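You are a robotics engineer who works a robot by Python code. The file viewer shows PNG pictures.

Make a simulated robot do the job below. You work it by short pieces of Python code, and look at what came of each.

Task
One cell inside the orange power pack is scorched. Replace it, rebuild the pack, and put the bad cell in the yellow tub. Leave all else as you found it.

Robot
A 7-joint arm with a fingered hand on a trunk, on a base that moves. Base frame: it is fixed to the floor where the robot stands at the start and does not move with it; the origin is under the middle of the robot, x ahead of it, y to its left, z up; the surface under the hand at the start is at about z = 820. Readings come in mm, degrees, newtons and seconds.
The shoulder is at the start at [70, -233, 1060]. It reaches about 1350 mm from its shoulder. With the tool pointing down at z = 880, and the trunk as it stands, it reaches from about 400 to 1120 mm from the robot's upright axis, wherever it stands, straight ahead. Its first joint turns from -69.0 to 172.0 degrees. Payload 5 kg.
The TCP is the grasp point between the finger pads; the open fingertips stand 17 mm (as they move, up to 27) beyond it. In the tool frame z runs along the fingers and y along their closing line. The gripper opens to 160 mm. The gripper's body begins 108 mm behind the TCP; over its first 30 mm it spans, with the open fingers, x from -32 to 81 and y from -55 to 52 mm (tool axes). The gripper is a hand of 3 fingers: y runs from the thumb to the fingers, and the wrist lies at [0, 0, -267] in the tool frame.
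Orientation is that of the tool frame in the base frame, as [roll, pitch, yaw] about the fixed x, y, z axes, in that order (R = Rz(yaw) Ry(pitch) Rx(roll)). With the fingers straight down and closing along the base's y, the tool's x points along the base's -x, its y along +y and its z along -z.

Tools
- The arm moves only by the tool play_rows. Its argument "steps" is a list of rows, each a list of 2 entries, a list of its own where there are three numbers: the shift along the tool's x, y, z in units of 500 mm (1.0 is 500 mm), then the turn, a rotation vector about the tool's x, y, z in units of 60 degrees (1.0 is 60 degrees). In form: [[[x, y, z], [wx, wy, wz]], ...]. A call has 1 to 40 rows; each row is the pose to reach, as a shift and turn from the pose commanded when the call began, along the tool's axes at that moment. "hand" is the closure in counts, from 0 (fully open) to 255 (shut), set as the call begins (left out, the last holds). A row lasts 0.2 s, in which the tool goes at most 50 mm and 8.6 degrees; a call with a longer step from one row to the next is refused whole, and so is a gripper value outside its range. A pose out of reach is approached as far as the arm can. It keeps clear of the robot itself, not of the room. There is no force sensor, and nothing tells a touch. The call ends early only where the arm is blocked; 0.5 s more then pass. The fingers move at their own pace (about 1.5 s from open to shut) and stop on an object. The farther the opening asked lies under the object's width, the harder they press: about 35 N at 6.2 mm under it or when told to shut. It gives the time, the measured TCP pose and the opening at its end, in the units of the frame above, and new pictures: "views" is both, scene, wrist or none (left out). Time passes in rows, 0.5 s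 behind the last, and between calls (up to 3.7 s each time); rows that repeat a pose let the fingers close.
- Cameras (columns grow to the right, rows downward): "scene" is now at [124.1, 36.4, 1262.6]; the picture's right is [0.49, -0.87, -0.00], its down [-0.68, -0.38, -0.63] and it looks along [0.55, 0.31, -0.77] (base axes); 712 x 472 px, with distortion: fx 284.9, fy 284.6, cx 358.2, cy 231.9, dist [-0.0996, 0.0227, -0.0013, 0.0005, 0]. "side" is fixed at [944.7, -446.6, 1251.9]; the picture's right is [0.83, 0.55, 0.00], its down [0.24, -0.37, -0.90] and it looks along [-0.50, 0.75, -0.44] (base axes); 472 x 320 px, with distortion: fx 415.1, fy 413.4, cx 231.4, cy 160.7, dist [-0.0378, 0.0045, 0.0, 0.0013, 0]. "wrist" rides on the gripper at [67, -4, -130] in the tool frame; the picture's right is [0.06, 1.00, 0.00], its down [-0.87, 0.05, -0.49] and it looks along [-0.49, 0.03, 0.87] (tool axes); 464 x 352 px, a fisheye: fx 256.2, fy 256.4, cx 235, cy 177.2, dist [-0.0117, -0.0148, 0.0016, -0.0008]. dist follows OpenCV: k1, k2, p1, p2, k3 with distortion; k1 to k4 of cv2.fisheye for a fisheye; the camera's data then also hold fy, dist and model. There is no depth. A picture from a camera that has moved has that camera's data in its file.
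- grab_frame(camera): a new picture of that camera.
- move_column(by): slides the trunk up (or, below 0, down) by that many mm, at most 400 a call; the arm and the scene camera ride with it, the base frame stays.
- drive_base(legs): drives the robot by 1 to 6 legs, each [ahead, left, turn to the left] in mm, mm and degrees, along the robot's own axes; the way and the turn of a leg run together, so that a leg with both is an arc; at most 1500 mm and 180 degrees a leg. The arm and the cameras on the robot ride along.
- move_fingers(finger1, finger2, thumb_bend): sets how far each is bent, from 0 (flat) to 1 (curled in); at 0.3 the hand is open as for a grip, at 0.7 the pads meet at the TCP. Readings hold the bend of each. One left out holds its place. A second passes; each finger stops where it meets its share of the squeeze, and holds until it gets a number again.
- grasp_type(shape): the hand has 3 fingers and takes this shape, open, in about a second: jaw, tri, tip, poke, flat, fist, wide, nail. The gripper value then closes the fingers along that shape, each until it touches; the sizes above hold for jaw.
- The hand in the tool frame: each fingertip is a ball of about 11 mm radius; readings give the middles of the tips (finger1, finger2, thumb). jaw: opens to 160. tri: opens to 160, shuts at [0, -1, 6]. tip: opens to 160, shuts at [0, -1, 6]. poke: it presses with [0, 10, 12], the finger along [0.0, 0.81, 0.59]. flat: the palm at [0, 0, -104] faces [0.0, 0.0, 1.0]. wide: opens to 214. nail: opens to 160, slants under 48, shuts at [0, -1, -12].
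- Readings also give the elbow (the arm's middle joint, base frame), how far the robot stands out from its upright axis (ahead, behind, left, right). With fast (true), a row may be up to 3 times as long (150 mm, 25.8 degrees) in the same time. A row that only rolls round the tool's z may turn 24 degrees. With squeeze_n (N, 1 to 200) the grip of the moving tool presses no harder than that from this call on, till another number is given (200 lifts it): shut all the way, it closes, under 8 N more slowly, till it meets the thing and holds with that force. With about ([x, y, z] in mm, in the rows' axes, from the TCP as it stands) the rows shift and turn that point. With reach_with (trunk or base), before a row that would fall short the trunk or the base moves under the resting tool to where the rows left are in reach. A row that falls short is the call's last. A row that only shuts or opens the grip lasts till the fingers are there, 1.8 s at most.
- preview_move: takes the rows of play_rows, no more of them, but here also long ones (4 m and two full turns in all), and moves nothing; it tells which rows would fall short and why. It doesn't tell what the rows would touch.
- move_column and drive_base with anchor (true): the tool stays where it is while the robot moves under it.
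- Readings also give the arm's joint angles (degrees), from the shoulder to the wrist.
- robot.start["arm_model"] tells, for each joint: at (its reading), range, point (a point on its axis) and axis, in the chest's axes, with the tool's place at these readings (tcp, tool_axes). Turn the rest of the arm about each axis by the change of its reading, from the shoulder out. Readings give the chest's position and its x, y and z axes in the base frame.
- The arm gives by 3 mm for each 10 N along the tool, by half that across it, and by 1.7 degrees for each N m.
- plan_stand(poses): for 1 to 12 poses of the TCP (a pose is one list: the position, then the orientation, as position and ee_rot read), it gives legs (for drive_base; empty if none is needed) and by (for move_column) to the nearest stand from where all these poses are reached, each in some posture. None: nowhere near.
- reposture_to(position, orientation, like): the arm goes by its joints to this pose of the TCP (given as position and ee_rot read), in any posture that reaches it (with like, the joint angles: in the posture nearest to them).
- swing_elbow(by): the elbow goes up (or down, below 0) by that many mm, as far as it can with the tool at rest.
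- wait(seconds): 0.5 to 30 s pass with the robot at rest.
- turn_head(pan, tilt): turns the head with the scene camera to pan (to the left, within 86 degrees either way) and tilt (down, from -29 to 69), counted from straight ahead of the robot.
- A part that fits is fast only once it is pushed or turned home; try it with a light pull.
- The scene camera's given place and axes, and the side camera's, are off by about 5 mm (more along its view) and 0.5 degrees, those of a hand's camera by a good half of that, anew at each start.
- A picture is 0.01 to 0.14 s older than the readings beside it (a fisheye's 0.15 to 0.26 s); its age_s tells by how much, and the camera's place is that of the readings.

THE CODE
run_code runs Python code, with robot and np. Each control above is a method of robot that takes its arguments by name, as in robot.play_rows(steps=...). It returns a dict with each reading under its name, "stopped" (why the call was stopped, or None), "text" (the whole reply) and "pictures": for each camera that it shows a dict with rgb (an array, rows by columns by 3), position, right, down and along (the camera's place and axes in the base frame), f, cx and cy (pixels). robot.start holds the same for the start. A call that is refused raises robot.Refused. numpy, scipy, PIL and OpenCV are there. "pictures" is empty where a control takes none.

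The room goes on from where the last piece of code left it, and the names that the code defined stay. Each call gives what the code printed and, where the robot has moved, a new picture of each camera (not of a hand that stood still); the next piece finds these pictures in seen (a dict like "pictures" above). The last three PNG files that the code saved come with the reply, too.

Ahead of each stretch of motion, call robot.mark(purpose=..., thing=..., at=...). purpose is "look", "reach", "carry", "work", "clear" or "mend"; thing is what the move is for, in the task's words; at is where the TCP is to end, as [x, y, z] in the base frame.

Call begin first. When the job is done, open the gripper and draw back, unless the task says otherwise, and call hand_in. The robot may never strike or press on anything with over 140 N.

Request:
begin()

```text
The code runs in /workdir/runs/start0.
t: 0.0
position: [687.7, 93.9, 1070.0]
ee_rot: [179.9, -0.1, -179.9]
finger_gap: 159.8
shape: jaw
bend: [0.3, 0.3, 0.3]
fingertips: [[15.2, 89.7, 7.4], [-14.5, 90.7, 7.6], [0.1, -91.5, 5.1]]
joint angles: [131.4, 10.6, -102.6, 93.4, -83.7, 40.1, 80.5]
elbow: [496.2, -302.7, 1421.0]
trunk travel left (down, up): [-450.0, 490.0]
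robot x, y, heading: [1.5, -3.2, 0.1]
stands out: [747.0, 280.0, 280.0, 381.0]
chest position: [4.5, -1.3, 1059.9]
chest axes: [[1.0, 0.0, -0.0043], [0.0, 1.0, 0.0018], [0.0043, -0.0018, 1.0]]
head pan, tilt: [29.4, 50.6]
at 0 s; pictures: scene, wrist, side
```

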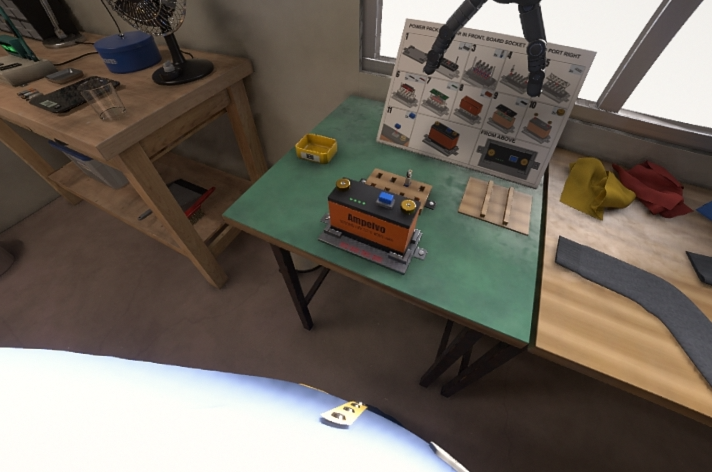

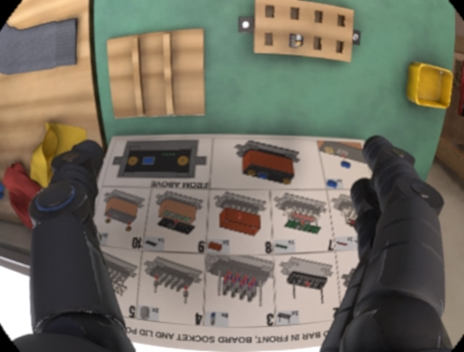

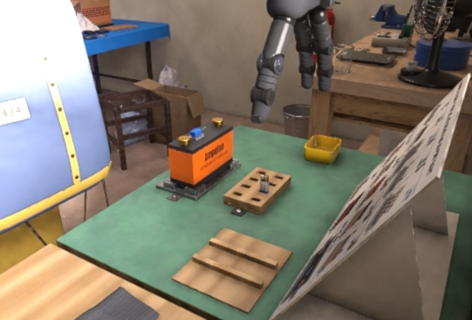

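```python
import cv2, numpy as np
from PIL import Image
print(robot.start.keys())
for k,v in robot.start['pictures'].items():
    print(k,{a:(b if a!='rgb' else b.shape) for a,b in v.items()})
print(robot.start['arm_model'])
def crop(img,x0,y0,x1,y1,s,name,rot=False):
    c=img[y0:y1,x0:x1]
    c=cv2.resize(c,None,fx=s,fy=s,interpolation=cv2.INTER_CUBIC)
    if rot: c=c[::-1,::-1]
    Image.fromarray(np.ascontiguousarray(c)).save(name)
P=robot.start['pictures']
crop(P['scene']['rgb'],370,10,610,200,5,'a.png')
crop(P['wrist']['rgb'],90,120,390,352,4,'b.png',True)
crop(P['scene']['rgb'],290,130,540,290,5,'c.png')
```

```text
dict_keys(['stopped', 'text', 't', 'position', 'ee_rot', 'finger_gap', 'shape', 'bend', 'fingertips', 'joint angles', 'elbow', 'trunk travel left (down, up)', 'robot x, y, heading', 'stands out', 'chest position', 'chest axes', 'head pan, tilt', 'pictures', 'arm_model'])
scene {'position': array([ 124.1,   36.4, 1262.6]), 'right': array([ 0.4907, -0.8713, -0.0037]), 'down': array([-0.6759, -0.3779, -0.6327]), 'along': array([ 0.5499,  0.3129, -0.7744]), 'f': 284.9, 'cx': 358.2, 'cy': 231.9, 'fy': 284.6, 'dist': array([-0.0996,  0.0227, -0.0013,  0.0005,  0.    ]), 'model': 'radial', 'age_s': 0.029, 'rgb': (472, 712, 3)}
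wrist {'position': array([ 622.3,   88.7, 1199.9]), 'right': array([-6.120e-02,  9.981e-01,  2.000e-04]), 'down': array([0.8694, 0.0532, 0.4912]), 'along': array([ 0.4902,  0.0302, -0.8711]), 'f': 256.2, 'cx': 235.0, 'cy': 177.2, 'fy': 256.4, 'dist': array([-0.0117, -0.0148,  0.0016, -0.0008]), 'model': 'fisheye', 'age_s': 0.187, 'rgb': (352, 464, 3)}
side {'position': array([ 944.7, -446.6, 1251.9]), 'right': array([0.8341, 0.5516, 0.    ]), 'down': array([ 0.2428, -0.3672, -0.8979]), 'along': array([-0.4953,  0.749 , -0.4402]), 'f': 415.1, 'cx': 231.4, 'cy': 160.7, 'fy': 413.4, 'dist': array([-0.0378,  0.0045,  0.    ,  0.0013,  0.    ]), 'model': 'radial', 'age_s': 0.037, 'rgb': (320, 472, 3)}
{'at': [131.42, 10.59, -102.61, 93.44, -83.69, 40.08, 80.49], 'range': [[-66.0, 170.0], [-23.0, 147.0], [-147.0, 147.0], [2.0, 144.0], [-84.0, 84.0], [-115.0, 115.0], [-172.0, 172.0]], 'point': [[65.4, -143.4, 1.1], [65.4, -231.3, 1.2], [189.1, -262.1, 111.4], [488.2, -297.8, 366.7], [616.0, 108.3, 355.3], [676.4, 98.1, 283.7], [676.8, 98.0, 228.7]], 'axis': [[0.0, -1.0, 0.0018], [0.6649, -0.0013, -0.7469], [0.7342, -0.1827, 0.6539], [-0.6189, 0.216, 0.7552], [0.7497, -0.1248, 0.65], [0.1652, 0.9863, -0.0012], [0.0077, -0.0025, -1.0]], 'slides': [False, False, False, False, False, False, False], 'tcp': [678.4, 97.4, 17.0], 'tool_axes': [[-1.0, -0.0001, -0.0077], [-0.0001, 1.0, -0.0025], [0.0077, -0.0025, -1.0]]}
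at 0 s; pictures: a.png, b.png, c.png
```

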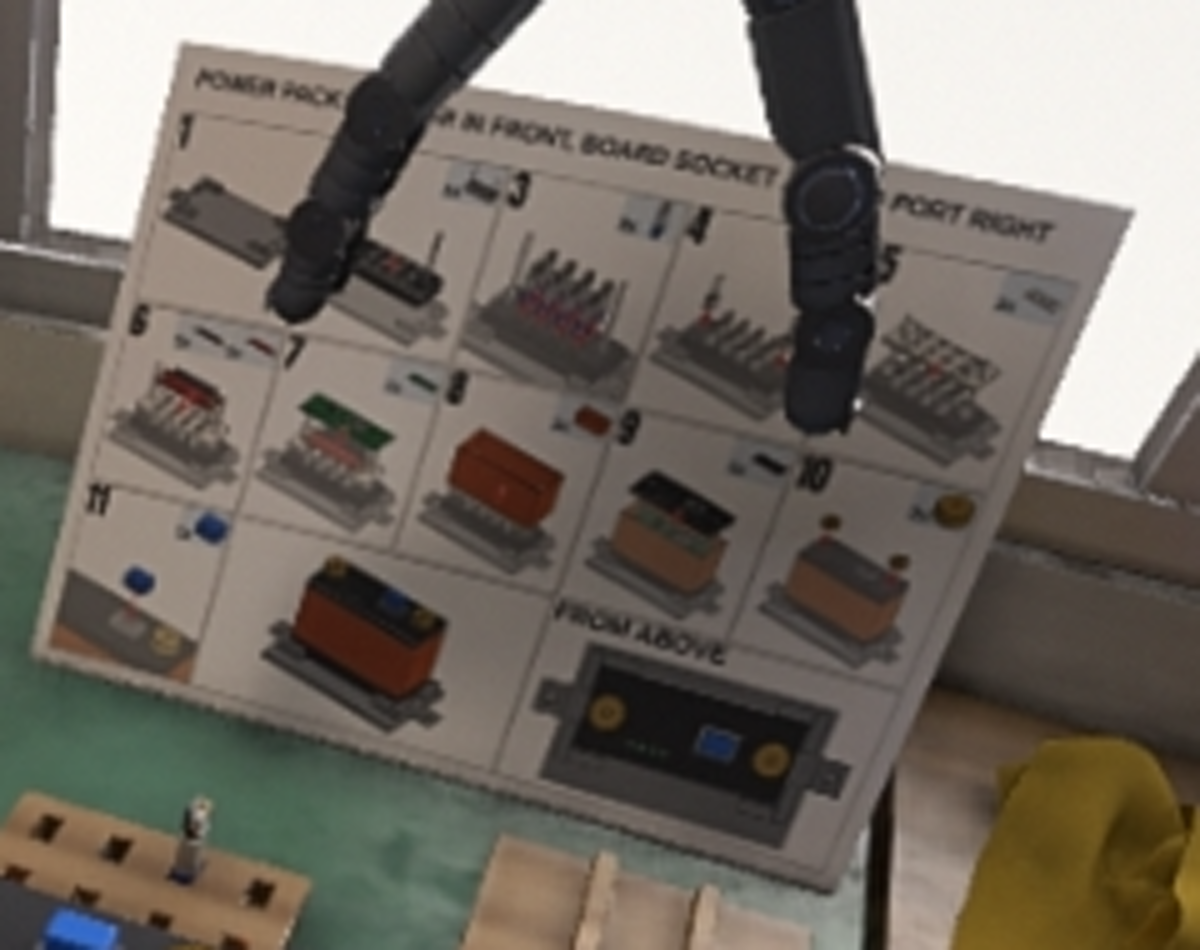

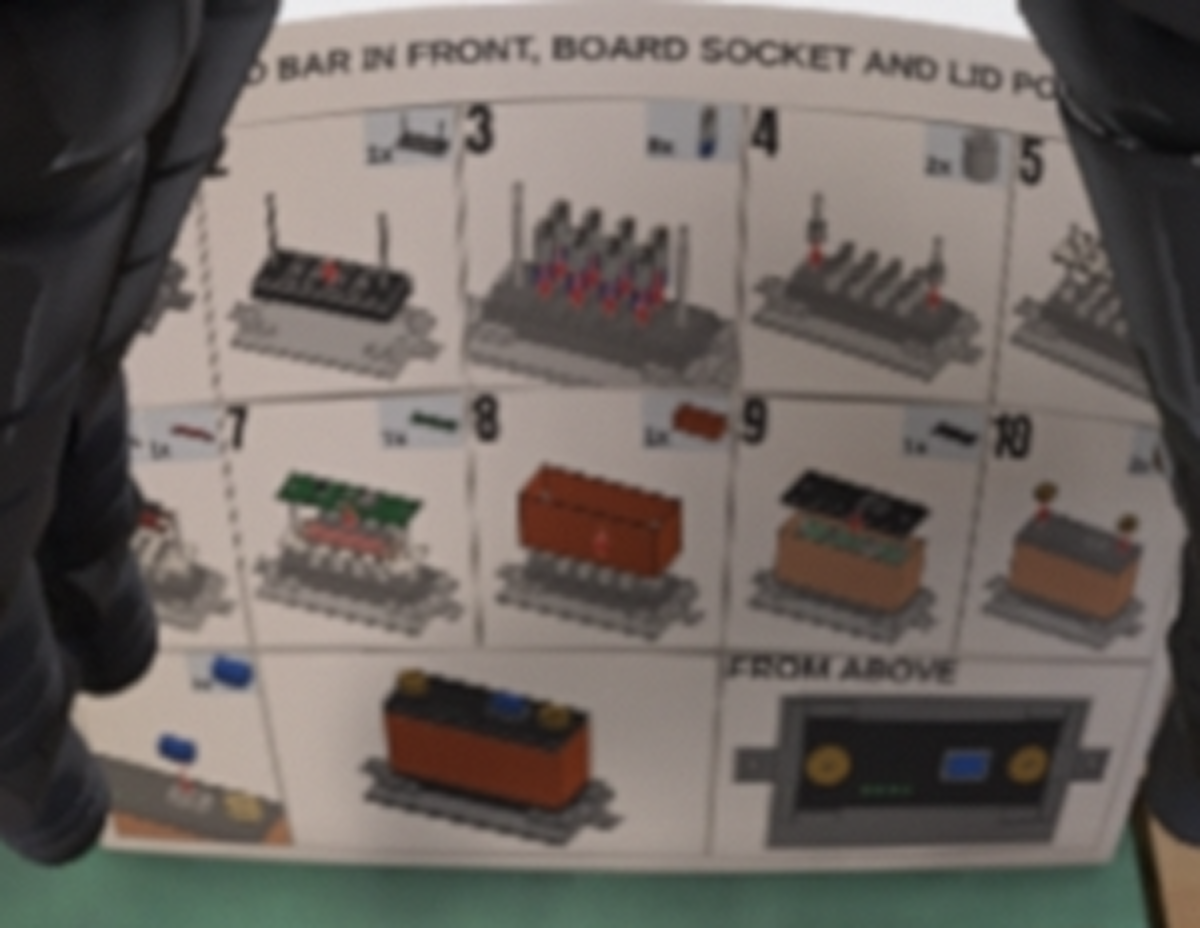

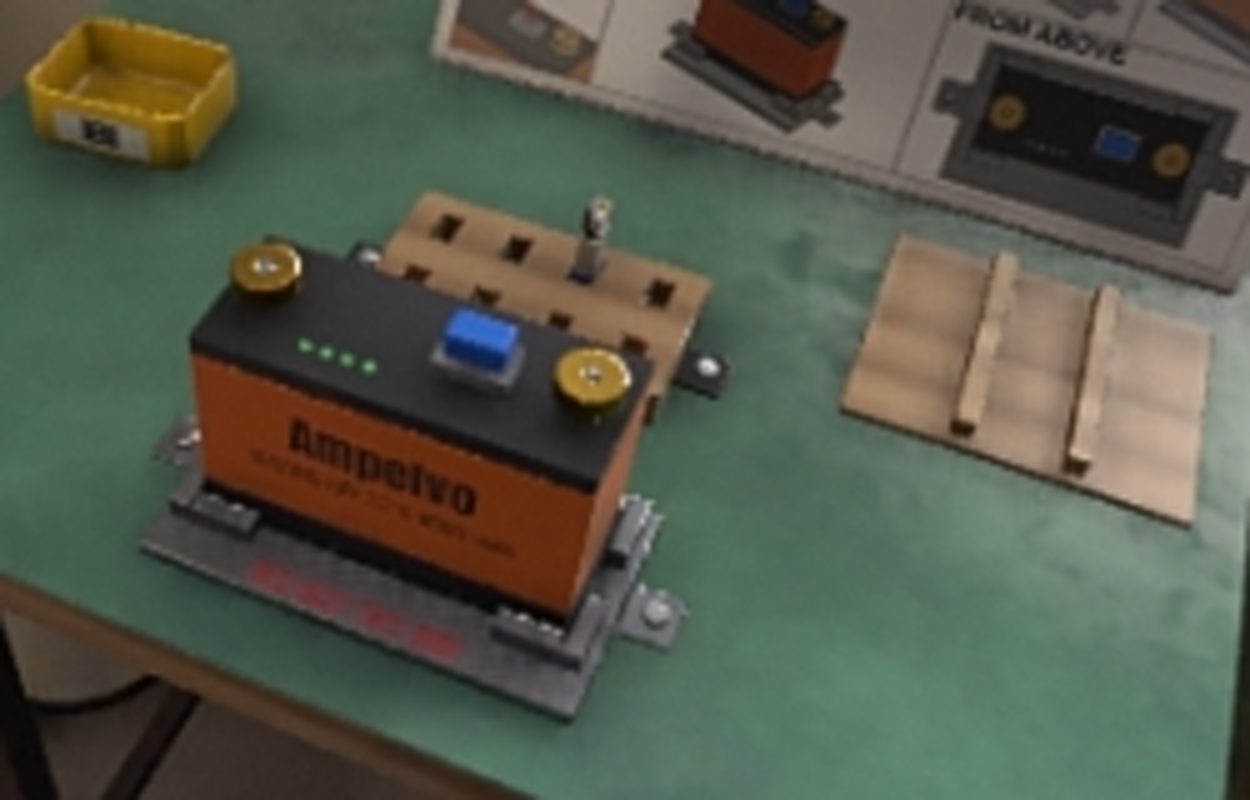

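```python
from scipy.spatial.transform import Rotation as Rot
def camR(c):
    R=np.stack([c['right'],c['down'],c['along']],1).astype(float)
    u,s,vt=np.linalg.svd(R); return u@vt
def K(c): return np.array([[c['f'],0,c['cx']],[0,c.get('fy',c['f']),c['cy']],[0,0,1.]])
def proj(c,Pw):
    Pw=np.atleast_2d(np.array(Pw,float))
    pc=(Pw-c['position'])@camR(c)
    d=np.array(c['dist'],float)
    if c['model']=='fisheye':
        r=np.hypot(pc[:,0],pc[:,1]); th=np.arctan2(r,pc[:,2])
        td=th*(1+d[0]*th**2+d[1]*th**4+d[2]*th**6+d[3]*th**8)
        s=td/np.maximum(r,1e-9); x=pc[:,0]*s; y=pc[:,1]*s
    else:
        x0=pc[:,0]/pc[:,2]; y0=pc[:,1]/pc[:,2]; r2=x0**2+y0**2
        k=1+d[0]*r2+d[1]*r2**2+d[4]*r2**3
        x=x0*k+2*d[2]*x0*y0+d[3]*(r2+2*x0**2); y=y0*k+d[2]*(r2+2*y0**2)+2*d[3]*x0*y0
    return np.stack([c['f']*x+c['cx'],c['fy']*y+c['cy']],1)
def ray(c,uv):
    uv=np.array(uv,float).reshape(-1,1,2); d=np.array(c['dist'],float)
    if c['model']=='fisheye':
        x=(uv[:,0,0]-c['cx'])/c['f']; y=(uv[:,0,1]-c['cy'])/c['fy']; td=np.hypot(x,y); th=td.copy()
        for i in range(30): th=td/(1+d[0]*th**2+d[1]*th**4+d[2]*th**6+d[3]*th**8)
        s=np.sin(th)/np.maximum(td,1e-9); v=np.stack([x*s,y*s,np.cos(th)],1)
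    else:
        n=cv2.undistortPointsIter(uv,K(c),d,None,None,(3,100,1e-10))[:,0]
        v=np.c_[n,np.ones(len(n))]
    v=v@camR(c).T
    return v/np.linalg.norm(v,axis=1,keepdims=True)
def onz(c,uv,z):
    v=ray(c,uv); t=(z-c['position'][2])/v[:,2]
    return np.squeeze(c['position']+v*t[:,None])
def tri(*obs):
    A=np.zeros((3,3)); b=np.zeros(3)
    for c,uv in obs:
        v=ray(c,uv)[0]; M=np.eye(3)-np.outer(v,v); A+=M; b+=M@c['position']
    p=np.linalg.solve(A,b)
    return p.round(1),[np.round(proj(c,p)[0]-uv,1).tolist() for c,uv in obs]
def save(a,name): Image.fromarray(np.ascontiguousarray(a)).save(name)
def zoom(c,x0,y0,x1,y1,s,name=None,pts=None,grid=10,gain=1.0,gamma=1.0,lines=None):
    img=c['rgb']
    a=cv2.resize(img[y0:y1,x0:x1],None,fx=s,fy=s,interpolation=cv2.INTER_CUBIC).astype(float)
    a=np.clip(255*(np.clip(a*gain,0,255)/255)**gamma,0,255).astype(np.uint8); a=np.ascontiguousarray(a)
    f=lambda u,v:(int(round((u-x0+.5)*s-.5)),int(round((v-y0+.5)*s-.5)))
    if grid:
        for u in range((x0//grid+1)*grid,x1,grid):
            X=f(u,0)[0]; cv2.line(a,(X,0),(X,8),(255,255,0),1); cv2.putText(a,str(u),(X-12,20),0,0.38,(255,255,0),1)
        for v in range((y0//grid+1)*grid,y1,grid):
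            Y=f(0,v)[1]; cv2.line(a,(0,Y),(8,Y),(255,255,0),1); cv2.putText(a,str(v),(10,Y+4),0,0.38,(255,255,0),1)
    if pts is not None:
        for u,v in proj(c,pts): cv2.drawMarker(a,f(u,v),(255,0,255),cv2.MARKER_CROSS,9,1)
    if lines is not None:
        for L in lines:
            L=np.array(L,float); q=np.concatenate([np.linspace(L[i],L[i+1],8) for i in range(len(L)-1)])
            cv2.polylines(a,[np.array([f(u,v) for u,v in proj(c,q)],np.int32)],False,(0,255,255),1,cv2.LINE_AA)
    if name: save(a,name)
    return a
def ortho(c,z,x0,x1,y0,y1,s,name=None,grid=20,gain=1.0,gamma=1.0,pts=None):
    # up = +x, left = +y
    xs=x1-(np.arange(int((x1-x0)*s))+.5)/s; ys=y1-(np.arange(int((y1-y0)*s))+.5)/s
    X,Y=np.meshgrid(xs,ys,indexing='ij')
    uv=proj(c,np.c_[X.ravel(),Y.ravel(),np.full(X.size,z)]).astype(np.float32)
    a=cv2.remap(c['rgb'],uv[:,0].reshape(X.shape),uv[:,1].reshape(X.shape),cv2.INTER_CUBIC).astype(float)
    a=np.ascontiguousarray(np.clip(255*(np.clip(a*gain,0,255)/255)**gamma,0,255).astype(np.uint8))
    if grid:
        for x in range(int(np.ceil(x0/grid))*grid,int(x1),grid):
            r=int((x1-x)*s); cv2.line(a,(0,r),(10,r),(255,255,0),1); cv2.putText(a,str(x),(12,r+4),0,0.38,(255,255,0),1)
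            for y in range(int(np.ceil(y0/grid))*grid,int(y1),grid): cv2.circle(a,(int((y1-y)*s),r),1,(255,255,0),-1)
        for y in range(int(np.ceil(y0/grid))*grid,int(y1),grid):
            q=int((y1-y)*s); cv2.line(a,(q,0),(q,10),(255,255,0),1); cv2.putText(a,str(y),(q-12,22),0,0.38,(255,255,0),1)
    if pts is not None:
        for p in pts: cv2.drawMarker(a,(int((y1-p[1])*s),int((x1-p[0])*s)),(255,0,255),cv2.MARKER_CROSS,11,1)
    if name: save(a,name)
    return a
S0,W0,D0=P['scene'],P['wrist'],P['side']
zoom(S0,310,155,450,280,8,'a.png',gamma=0.8)
zoom(D0,150,105,300,225,8,'b.png',gamma=0.8)
ortho(S0,820,330,850,-200,500,1.6,'c.png',grid=50)
```

```text
at 0 s; pictures: a.png, b.png, c.png
```

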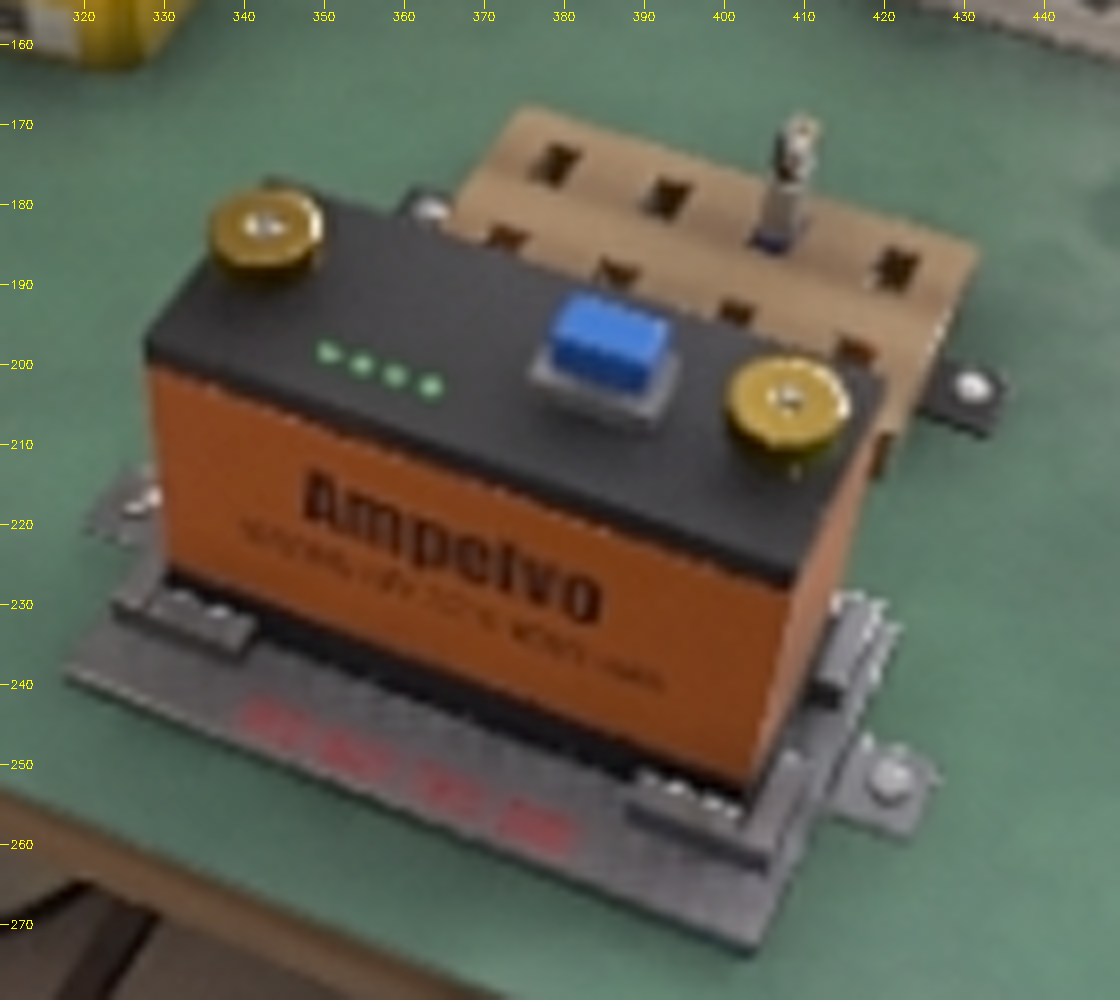

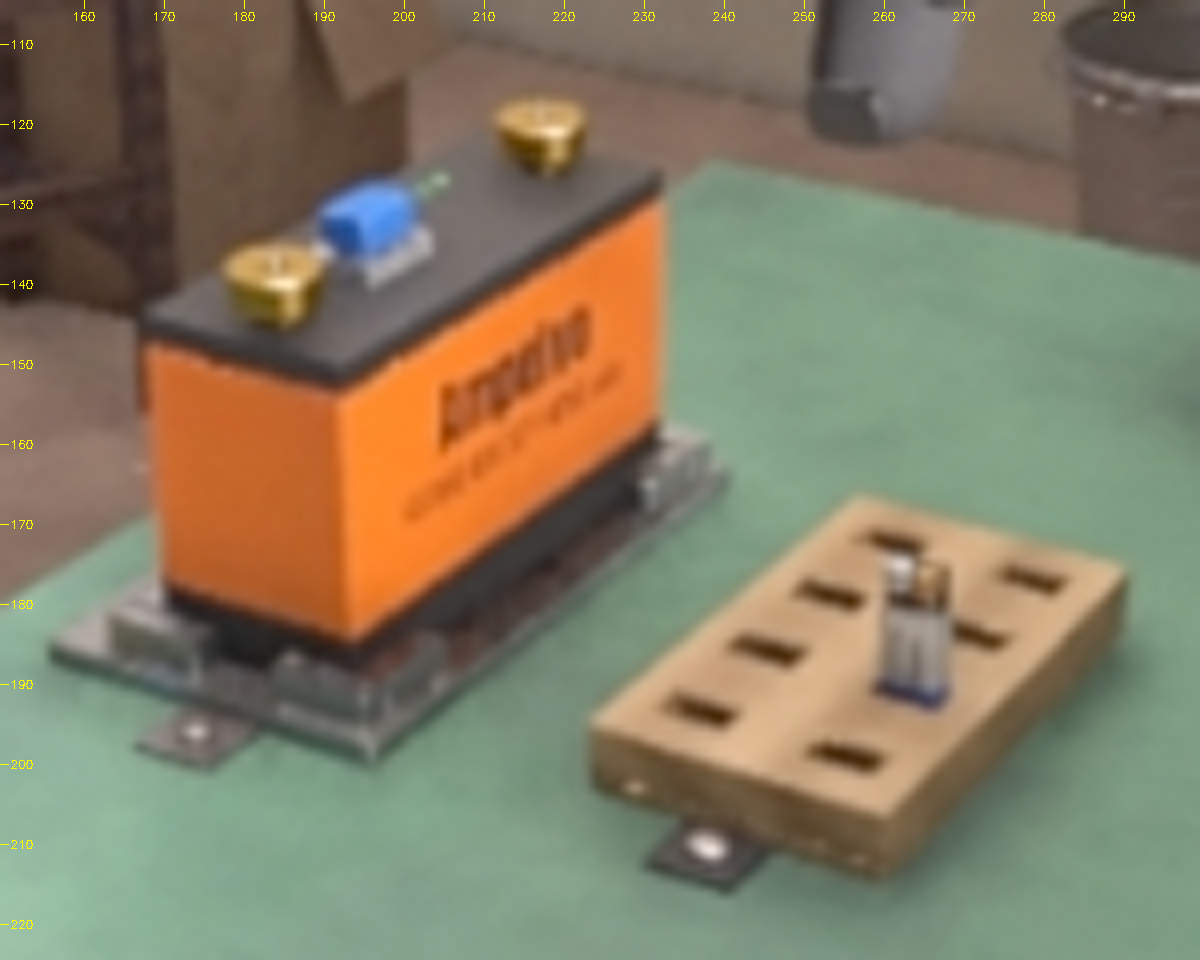

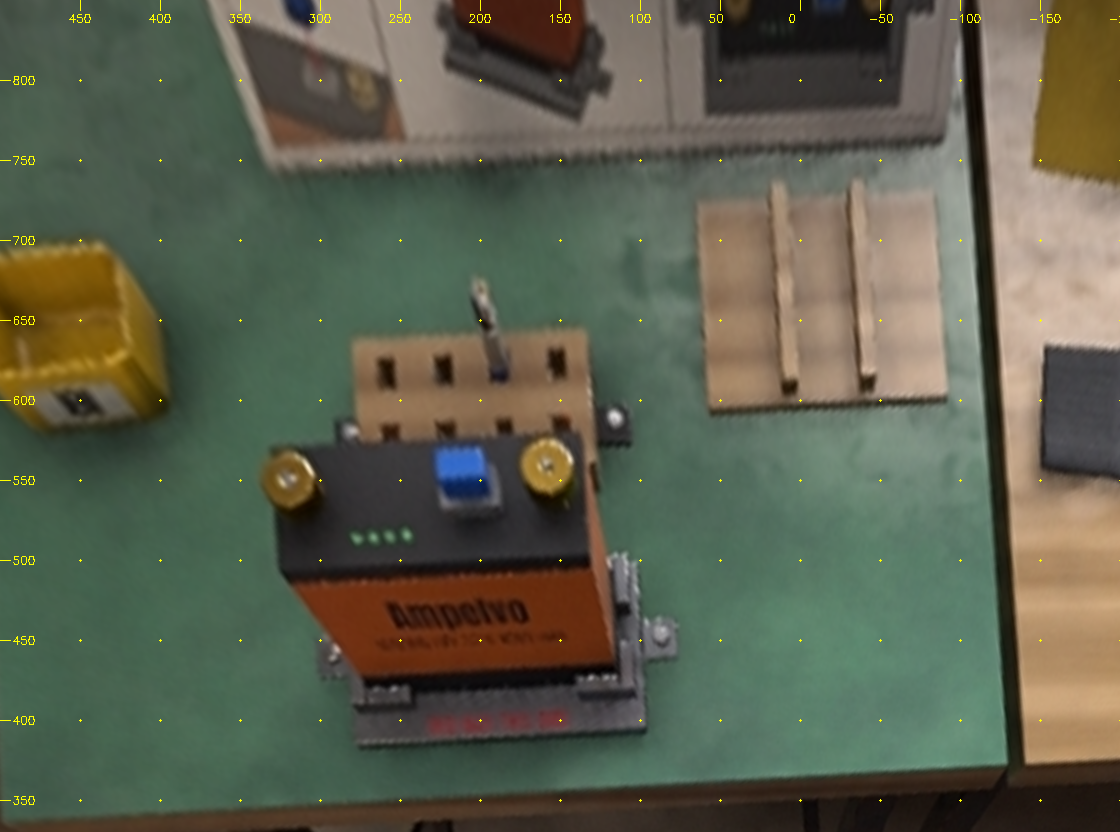

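```python
def zs(x,y,x0,y0,s): return (x0+(x+.5)/s-.5, y0+(y+.5)/s-.5)
s_=lambda x,y: zs(x,y,310,155,8)
d_=lambda x,y: zs(x,y,150,105,8)
for n,a,b in [('nutL',s_(266,226),d_(541,115)),('nutR',s_(789,399),d_(276,263)),
 ('lid FR',s_(797,568),d_(140,316)),('lid BR',s_(884,378),d_(340,369)),('lid BL',s_(270,178),d_(664,174)),
 ('plug top',s_(610,326),d_(368,203)),('boltR',s_(890,775),d_(196,732)),('rackbolt',s_(973,385),d_(708,846)),
 ('rack BR',s_(980,248),d_(888,815)),('rack BL',s_(522,104),d_(1130,570)),('base FR',s_(755,940),d_(50,650)),
 ('hous FR bot',s_(748,783),d_(163,580)),('hole BL',s_(559,163),d_(1034,579)),('hole BR',s_(897,268),d_(846,756)),('celltop',s_(800,135),d_(916,568))]:
    print(n,*tri((S0,a),(D0,b)))
zoom(W0,90,0,380,140,4,'a.png')
# more frames for noise averaging
fr={k:[robot.grab_frame(camera=k)['pictures'][k] for i in range(4)] for k in ['scene','wrist']}
for k in fr: print(k,[np.abs(f['rgb'].astype(float)-fr[k][0]['rgb']).mean().round(2) for f in fr[k]],fr[k][0]['position'])
```

```text
nutL [444.7 250.3 932.2] [[-0.5, -1.2], [-0.7, 0.8]]
nutR [450.6 128.8 932.6] [[-0.5, -1.2], [-0.8, 0.7]]
lid FR [420.8 112.  918. ] [[-0.3, -0.6], [-0.4, 0.3]]
lid BR [480.7 116.6 917. ] [[-0.2, -0.4], [-0.3, 0.3]]
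lid BL [474.3 267.8 916.2] [[-0.3, -0.7], [-0.4, 0.5]]
plug top [449.  168.6 935.2] [[-0.3, -0.9], [-0.5, 0.5]]
boltR [453.6  87.2 821.4] [[0.0, 0.0], [0.0, -0.0]]
rackbolt [588.4 115.4 820.6] [[0.0, 0.1], [0.1, -0.1]]
rack BR [627.7 130.6 834.5] [[-0.1, -0.2], [-0.2, 0.2]]
rack BL [620.8 272.3 834.5] [[0.0, 0.0], [0.0, -0.0]]
base FR [395.5  96.8 822.4] [[0.0, 0.0], [0.0, -0.0]]
hous FR bot [420.9 113.  842.8] [[-0.3, -0.6], [-0.4, 0.3]]
hole BL [602.4 251.2 834.8] [[-0.1, -0.4], [-0.3, 0.4]]
hole BR [606.7 147.5 835.3] [[-0.0, -0.0], [-0.0, 0.0]]
celltop [605.  181.3 870.5] [[-0.1, -0.3], [-0.2, 0.2]]
scene [np.float64(0.0), np.float64(0.79), np.float64(0.79), np.float64(0.79)] [ 124.1   36.4 1262.6]
wrist [np.float64(0.0), np.float64(1.98), np.float64(3.18), np.float64(0.85)] [ 622.3   88.7 1199.9]
at 0 s; pictures: a.png
```

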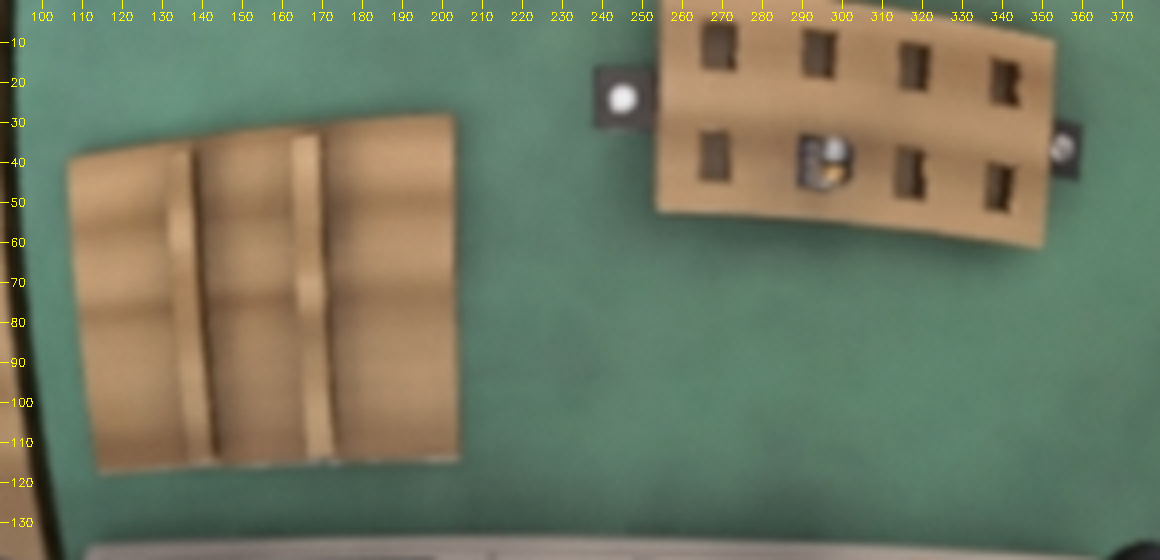

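```python
def avg(fs):
    c=dict(fs[0]); c['rgb']=np.mean([f['rgb'] for f in fs],0).round().astype(np.uint8); return c
Wa=avg(fr['wrist']+[W0]); Sa=avg(fr['scene'])
a_=lambda x,y: zs(x,y,370,10,5)
BL=onz(S0,a_(35,657),820); BR=onz(S0,a_(835,890),820)
print(BL,BR)
print(tri((S0,a_(1133,212)),(D0,(441,176))))
TR=tri((S0,a_(1133,212)),(D0,(441,176)))[0]
ex=(BR-BL)/np.linalg.norm(BR-BL); ey=TR-BR; ey-=ex*(ey@ex); Hh=np.linalg.norm(ey); ey/=Hh; Ww=np.linalg.norm(BR-BL)
print(Ww,Hh,ex,ey)
def board(c,u0,u1,v0,v1,s,name,sharp=1.0):
    U,V=np.meshgrid(u0+np.arange(int((u1-u0)*s))/s,v1-np.arange(int((v1-v0)*s))/s)
    Pp=BL+U.ravel()[:,None]*ex+V.ravel()[:,None]*ey
    uv=proj(c,Pp).astype(np.float32)
    img=c['rgb'].astype(np.float32); img=img+sharp*(img-cv2.GaussianBlur(img,(0,0),1.0))
    a=cv2.remap(img,uv[:,0].reshape(U.shape),uv[:,1].reshape(U.shape),cv2.INTER_LANCZOS4)
    save(np.clip(a*1.35,0,255).astype(np.uint8),name)
board(Wa,-10,Ww+10,-10,Hh+10,3.2,'a.png',1.5)
board(Sa,-10,Ww+10,-10,Hh+10,3.2,'b.png',0.5)
```

```text
[744.35764111 329.56120971 820.        ] [766.11268728 -90.69074113 820.        ]
(array([ 921.9,  -84.2, 1080.2]), [[0.1, -1.4], [-1.6, 2.5]])
420.8146673061071 303.33708335917174 [ 0.05169745 -0.99866279  0.        ] [0.51331033 0.02657237 0.85779159]
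at 0 s; pictures: a.png, b.png
```

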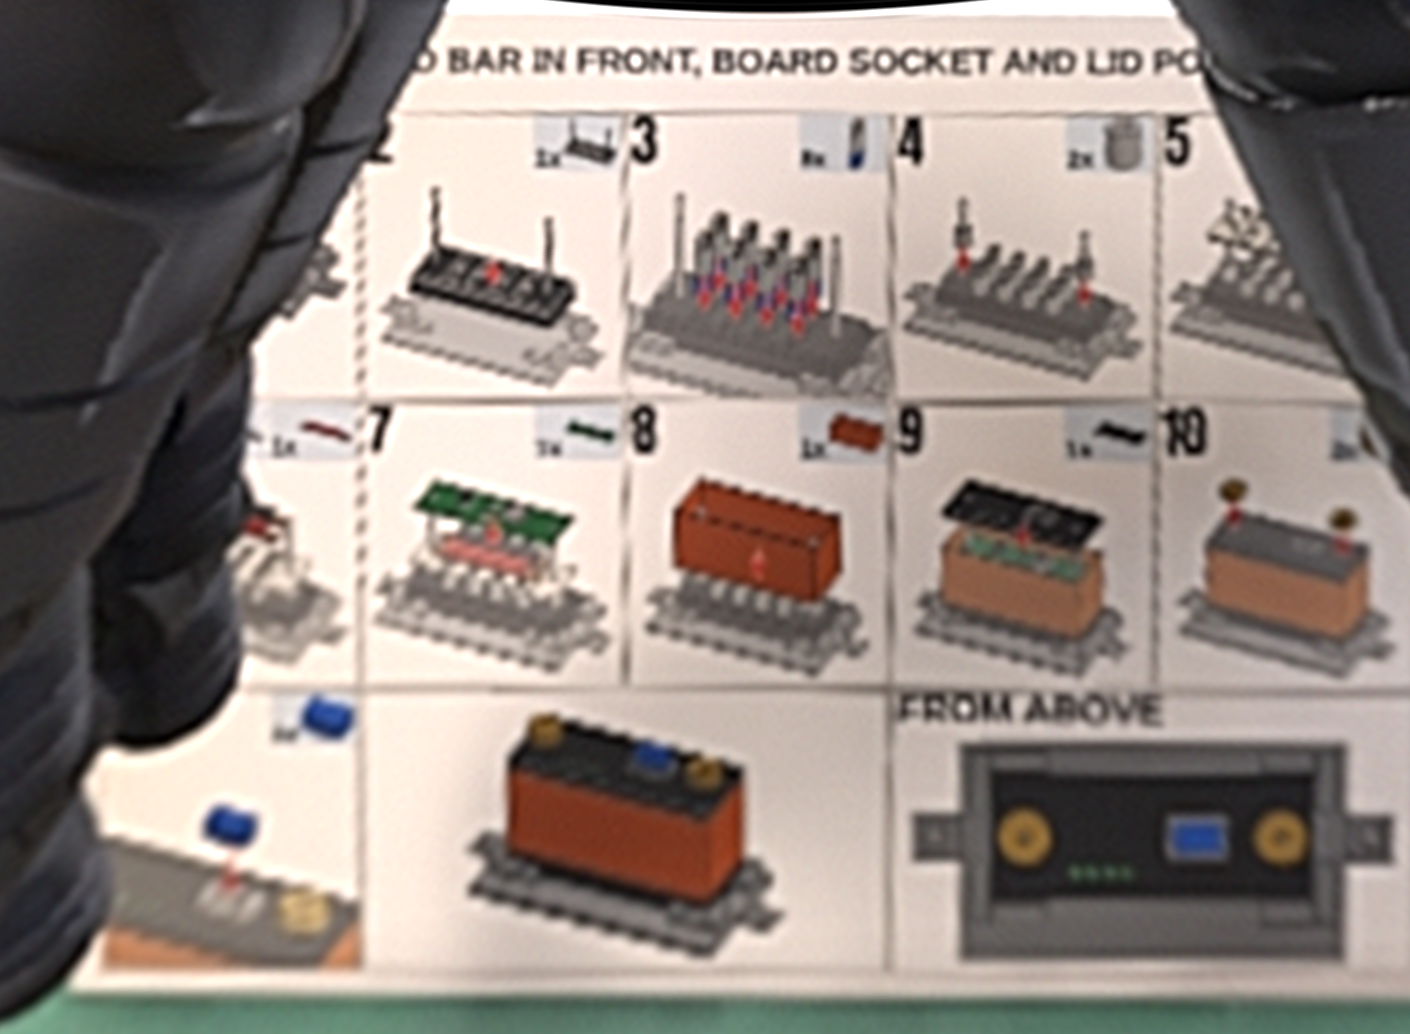

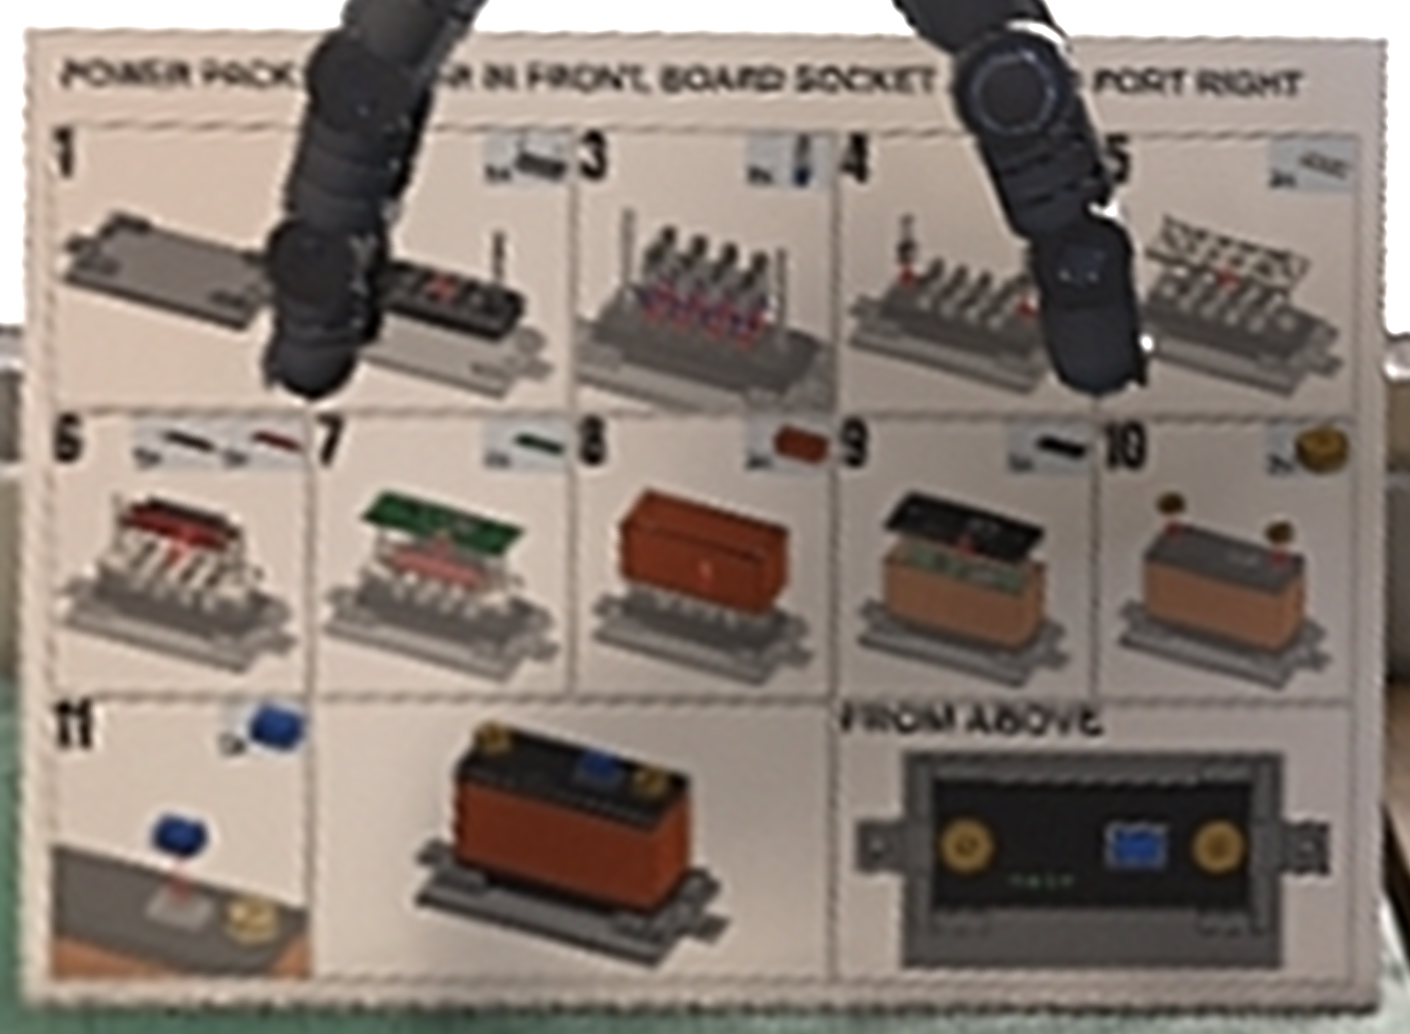

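```python
from scipy.spatial.transform import Slerp
R0=np.array([[0,-1,0],[-1,0,0],[0,0,-1.]])
def RR(psi,tx=0,ty=0):  # psi about world z; tx,ty lean about the tool's own x,y
    return Rot.from_euler('z',psi,degrees=True).as_matrix()@R0@Rot.from_rotvec(np.radians([tx,ty,0])).as_matrix()
def Rof(r): return Rot.from_euler('xyz',r['ee_rot'],degrees=True).as_matrix()
def psiof(R):
    M=R@R0.T; return np.degrees(np.arctan2(M[1,0],M[0,0]))
cmd={'p':np.array(robot.start['position'],float),'R':Rof(robot.start)}
last=robot.start
LOG=[]; PICS={}
def torows(poses):
    rows=[]
    for p,R in poses:
        d=cmd['R'].T@(np.array(p,float)-cmd['p'])/500
        w=Rot.from_matrix(cmd['R'].T@R).as_rotvec(degrees=True)/60
        rows.append([d.tolist(),w.tolist()])
    return rows
def path(wps,v=35,w=7.5,rnd=25,ease=True):
    """wps: list of (p,R or None[,vmax]); rounded corners, eased speed. returns poses per row"""
    ps=[cmd['p']]; Rs=[cmd['R']]; vs=[]
    for wp in wps:
        ps.append(np.array(wp[0],float)); Rs.append(Rs[-1] if len(wp)<2 or wp[1] is None else wp[1]); vs.append(wp[2] if len(wp)>2 else v)
    n=len(ps)-1; L=[np.linalg.norm(ps[i+1]-ps[i]) for i in range(n)]
    sl=Slerp(np.arange(n+1),Rot.from_matrix(np.array(Rs)))
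    u=np.linspace(0,n,400*n+1); Pn=np.stack([np.interp(u,np.arange(n+1),np.array(ps)[:,k]) for k in range(3)],1)
    for i in range(1,n):
        r=min(rnd,L[i-1]*.5,L[i]*.5)
        if r<1: continue
        ua,ub=i-r/L[i-1],i+r/L[i]; A=ps[i]+(ps[i-1]-ps[i])*r/L[i-1]; B=ps[i]+(ps[i+1]-ps[i])*r/L[i]
        m=(u>=ua)&(u<=ub); t=np.interp(u[m],[ua,i,ub],[0,.5,1])[:,None]
        Pn[m]=(1-t)**2*A+2*t*(1-t)*ps[i]+t**2*B
    Rn=sl(u); dp=np.linalg.norm(np.diff(Pn,axis=0),axis=1); da=np.degrees((Rn[:-1].inv()*Rn[1:]).magnitude())
    vv=np.array(vs)[np.minimum(u[:-1].astype(int),n-1)]
    ds=np.maximum(np.maximum(dp,da*vv/w),1e-9)
    vel=vv.astype(float).copy()
    if ease:
        acc=12.; vel[0]=min(vel[0],5); vel[-1]=min(vel[-1],4)
        for i in range(1,len(vel)): vel[i]=min(vel[i],np.sqrt(vel[i-1]**2+2*acc*ds[i]))
        for i in range(len(vel)-2,-1,-1): vel[i]=min(vel[i],np.sqrt(vel[i+1]**2+2*acc*ds[i]))
    T=np.r_[0,np.cumsum(ds/vel)]; N=max(1,int(np.ceil(T[-1]-1e-6)))
    uu=np.interp(np.arange(1,N+1)*T[-1]/N,T,u); uu[-1]=n
    return [(np.array([np.interp(x,u,Pn[:,k]) for k in range(3)]),sl(x).as_matrix()) for x in uu]
def rep(r):
    R=Rof(r); e=np.array(r['position'])-cmd['p']; er=Rot.from_matrix(R@cmd['R'].T).as_rotvec(degrees=True)
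    print('t',r['t'],'pos',r['position'],'psi %.1f'%psiof(R),'err',e.round(1),er.round(2),'gap',r['finger_gap'],'tips',r['fingertips'],'J',r['joint angles'],'STOP' if r['stopped'] else '',r['stopped'] or '')
def play(poses,hand=None,views=None,tag=None,quiet=False,**kw):
    global last
    a=dict(steps=torows(poses),**kw)
    if hand is not None: a['hand']=int(hand)
    if views: a['views']=views
    r=robot.play_rows(**a); last=r
    if r['stopped']:
        print(r['text']); cmd['p']=np.array(r['position'],float); cmd['R']=Rof(r)
    else:
        cmd['p']=np.array(poses[-1][0],float); cmd['R']=poses[-1][1]
    LOG.append((tag,cmd['p'].copy(),cmd['R'].copy(),{k:v for k,v in r.items() if k!='pictures'}))
    if not quiet: rep(r)
    return r
def go(wps,hand=None,v=35,w=7.5,rnd=25,ease=True,**kw):
    ps=path(wps,v,w,rnd,ease); assert len(ps)<=40,len(ps)
    return play(ps,hand,**kw)
def grip(hand,**kw): return play([(cmd['p'],cmd['R'])],hand,**kw)
def snap(tag,cams=('wrist','scene','side'),n=3):
    out={}
    for k in cams:
        rs=[robot.grab_frame(camera=k) for i in range(n)]
        out[k]=avg([x['pictures'][k] for x in rs]); out[k]['tcp']=np.array(last['position'],float); out[k]['Rt']=Rof(last)
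        out[k]['cp']=cmd['p'].copy(); out[k]['cR']=cmd['R'].copy(); out[k]['tips']=np.array(last['fingertips'])
    PICS[tag]=out; return [out[k] for k in cams]
PICS['start']={'wrist':dict(Wa,tcp=cmd['p'].copy(),Rt=cmd['R'].copy(),cp=cmd['p'].copy(),cR=cmd['R'].copy(),tips=np.array(robot.start['fingertips'])),'scene':Sa,'side':D0}
ps=path([((449,169,1010),RR(2.7))]); print(len(ps))
print(robot.preview_move(steps=torows(ps))['text'])
for tgt in [((445,250,915),RR(2.7)),((450,129,915),RR(2.7)),((420,0,840),RR(2.7)),((420,380,840),RR(2.7)),((650,450,880),RR(2.7))]:
    print(tgt[0],robot.preview_move(steps=torows([ps[-1],tgt]))['text'])
```

```text
15
every row is in reach
fingertips at the last pose, as now bent (base frame): [[359.0, 151.0, 1004.0], [358.0, 181.0, 1004.0], [540.0, 174.0, 1006.0]]
(445, 250, 915) every row is in reach
fingertips at the last pose, as now bent (base frame): [[355.0, 232.0, 909.0], [354.0, 262.0, 909.0], [536.0, 255.0, 911.0]]
(450, 129, 915) every row is in reach
fingertips at the last pose, as now bent (base frame): [[360.0, 111.0, 909.0], [359.0, 141.0, 909.0], [541.0, 134.0, 911.0]]
(420, 0, 840) every row is in reach
fingertips at the last pose, as now bent (base frame): [[330.0, -18.0, 834.0], [329.0, 12.0, 834.0], [511.0, 5.0, 836.0]]
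(420, 380, 840) every row is in reach
fingertips at the last pose, as now bent (base frame): [[331.0, 362.0, 833.0], [329.0, 392.0, 833.0], [512.0, 385.0, 836.0]]
(650, 450, 880) would fall short: row 2 (row 2: the arm would meet the robot's body; short by 58.0 mm and 0.0 degrees; no clear posture reaches the last pose from here; it does with the base 100.0 mm ahead and 0.0 to the left; it does with the tool turned by [1.0, -15.0, 0.0] degrees about the base axes; with reach_with the robot looks for a place from which the rows are in reach)
fingertips at the last pose, as now bent (base frame): [[561.0, 431.0, 874.0], [559.0, 461.0, 874.0], [742.0, 455.0, 876.0]]
at 0 s; pictures: scene, wrist, side
```

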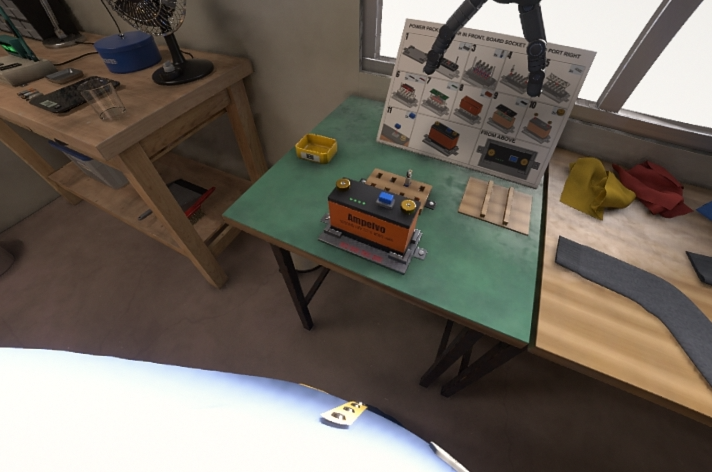

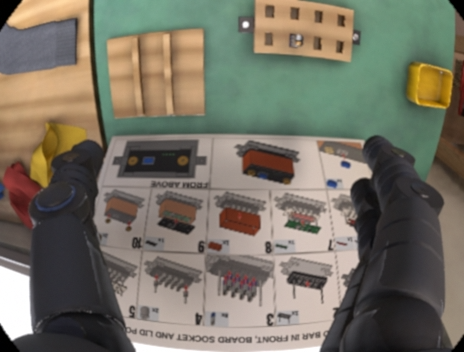

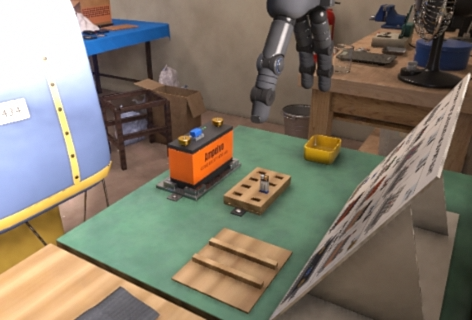

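```python
robot.mark(purpose="reach",thing="blue plug of the power pack",at=[449,169,930])
last=robot.grasp_type(shape='tip'); rep(last)
def H(gap): return int(round(255*(1-gap/160)))
go([((449,169,1005),RR(2.7))],hand=H(40),tag='overplug')
w,s,d=snap('overplug')
zoom(w,0,0,464,352,3,'a.png',grid=20,gamma=0.7)
zoom(d,130,0,270,160,7,'b.png',gamma=0.7)
```

```text
t 0.9 pos [687.7, 93.9, 1070.0] psi -89.9 err [0. 0. 0.] [0. 0. 0.] gap 159.8 tips [[15.2, 89.7, 7.4], [-14.5, 90.7, 7.6], [0.1, -91.5, 5.1]] J [131.4, 10.6, -102.6, 93.4, -83.7, 40.1, 80.5]  
t 4.9 pos [447.5, 169.9, 1006.0] psi 2.5 err [-1.5  0.9  1. ] [-0.2   0.09 -0.2 ] gap 40.8 tips [[15.1, 31.5, 5.8], [-14.8, 31.0, 6.3], [0.4, -32.0, 5.2]] J [141.6, 6.1, -100.0, 120.2, -57.0, 41.4, 29.4]
at 5 s; pictures: scene, wrist, side, a.png, b.png
```

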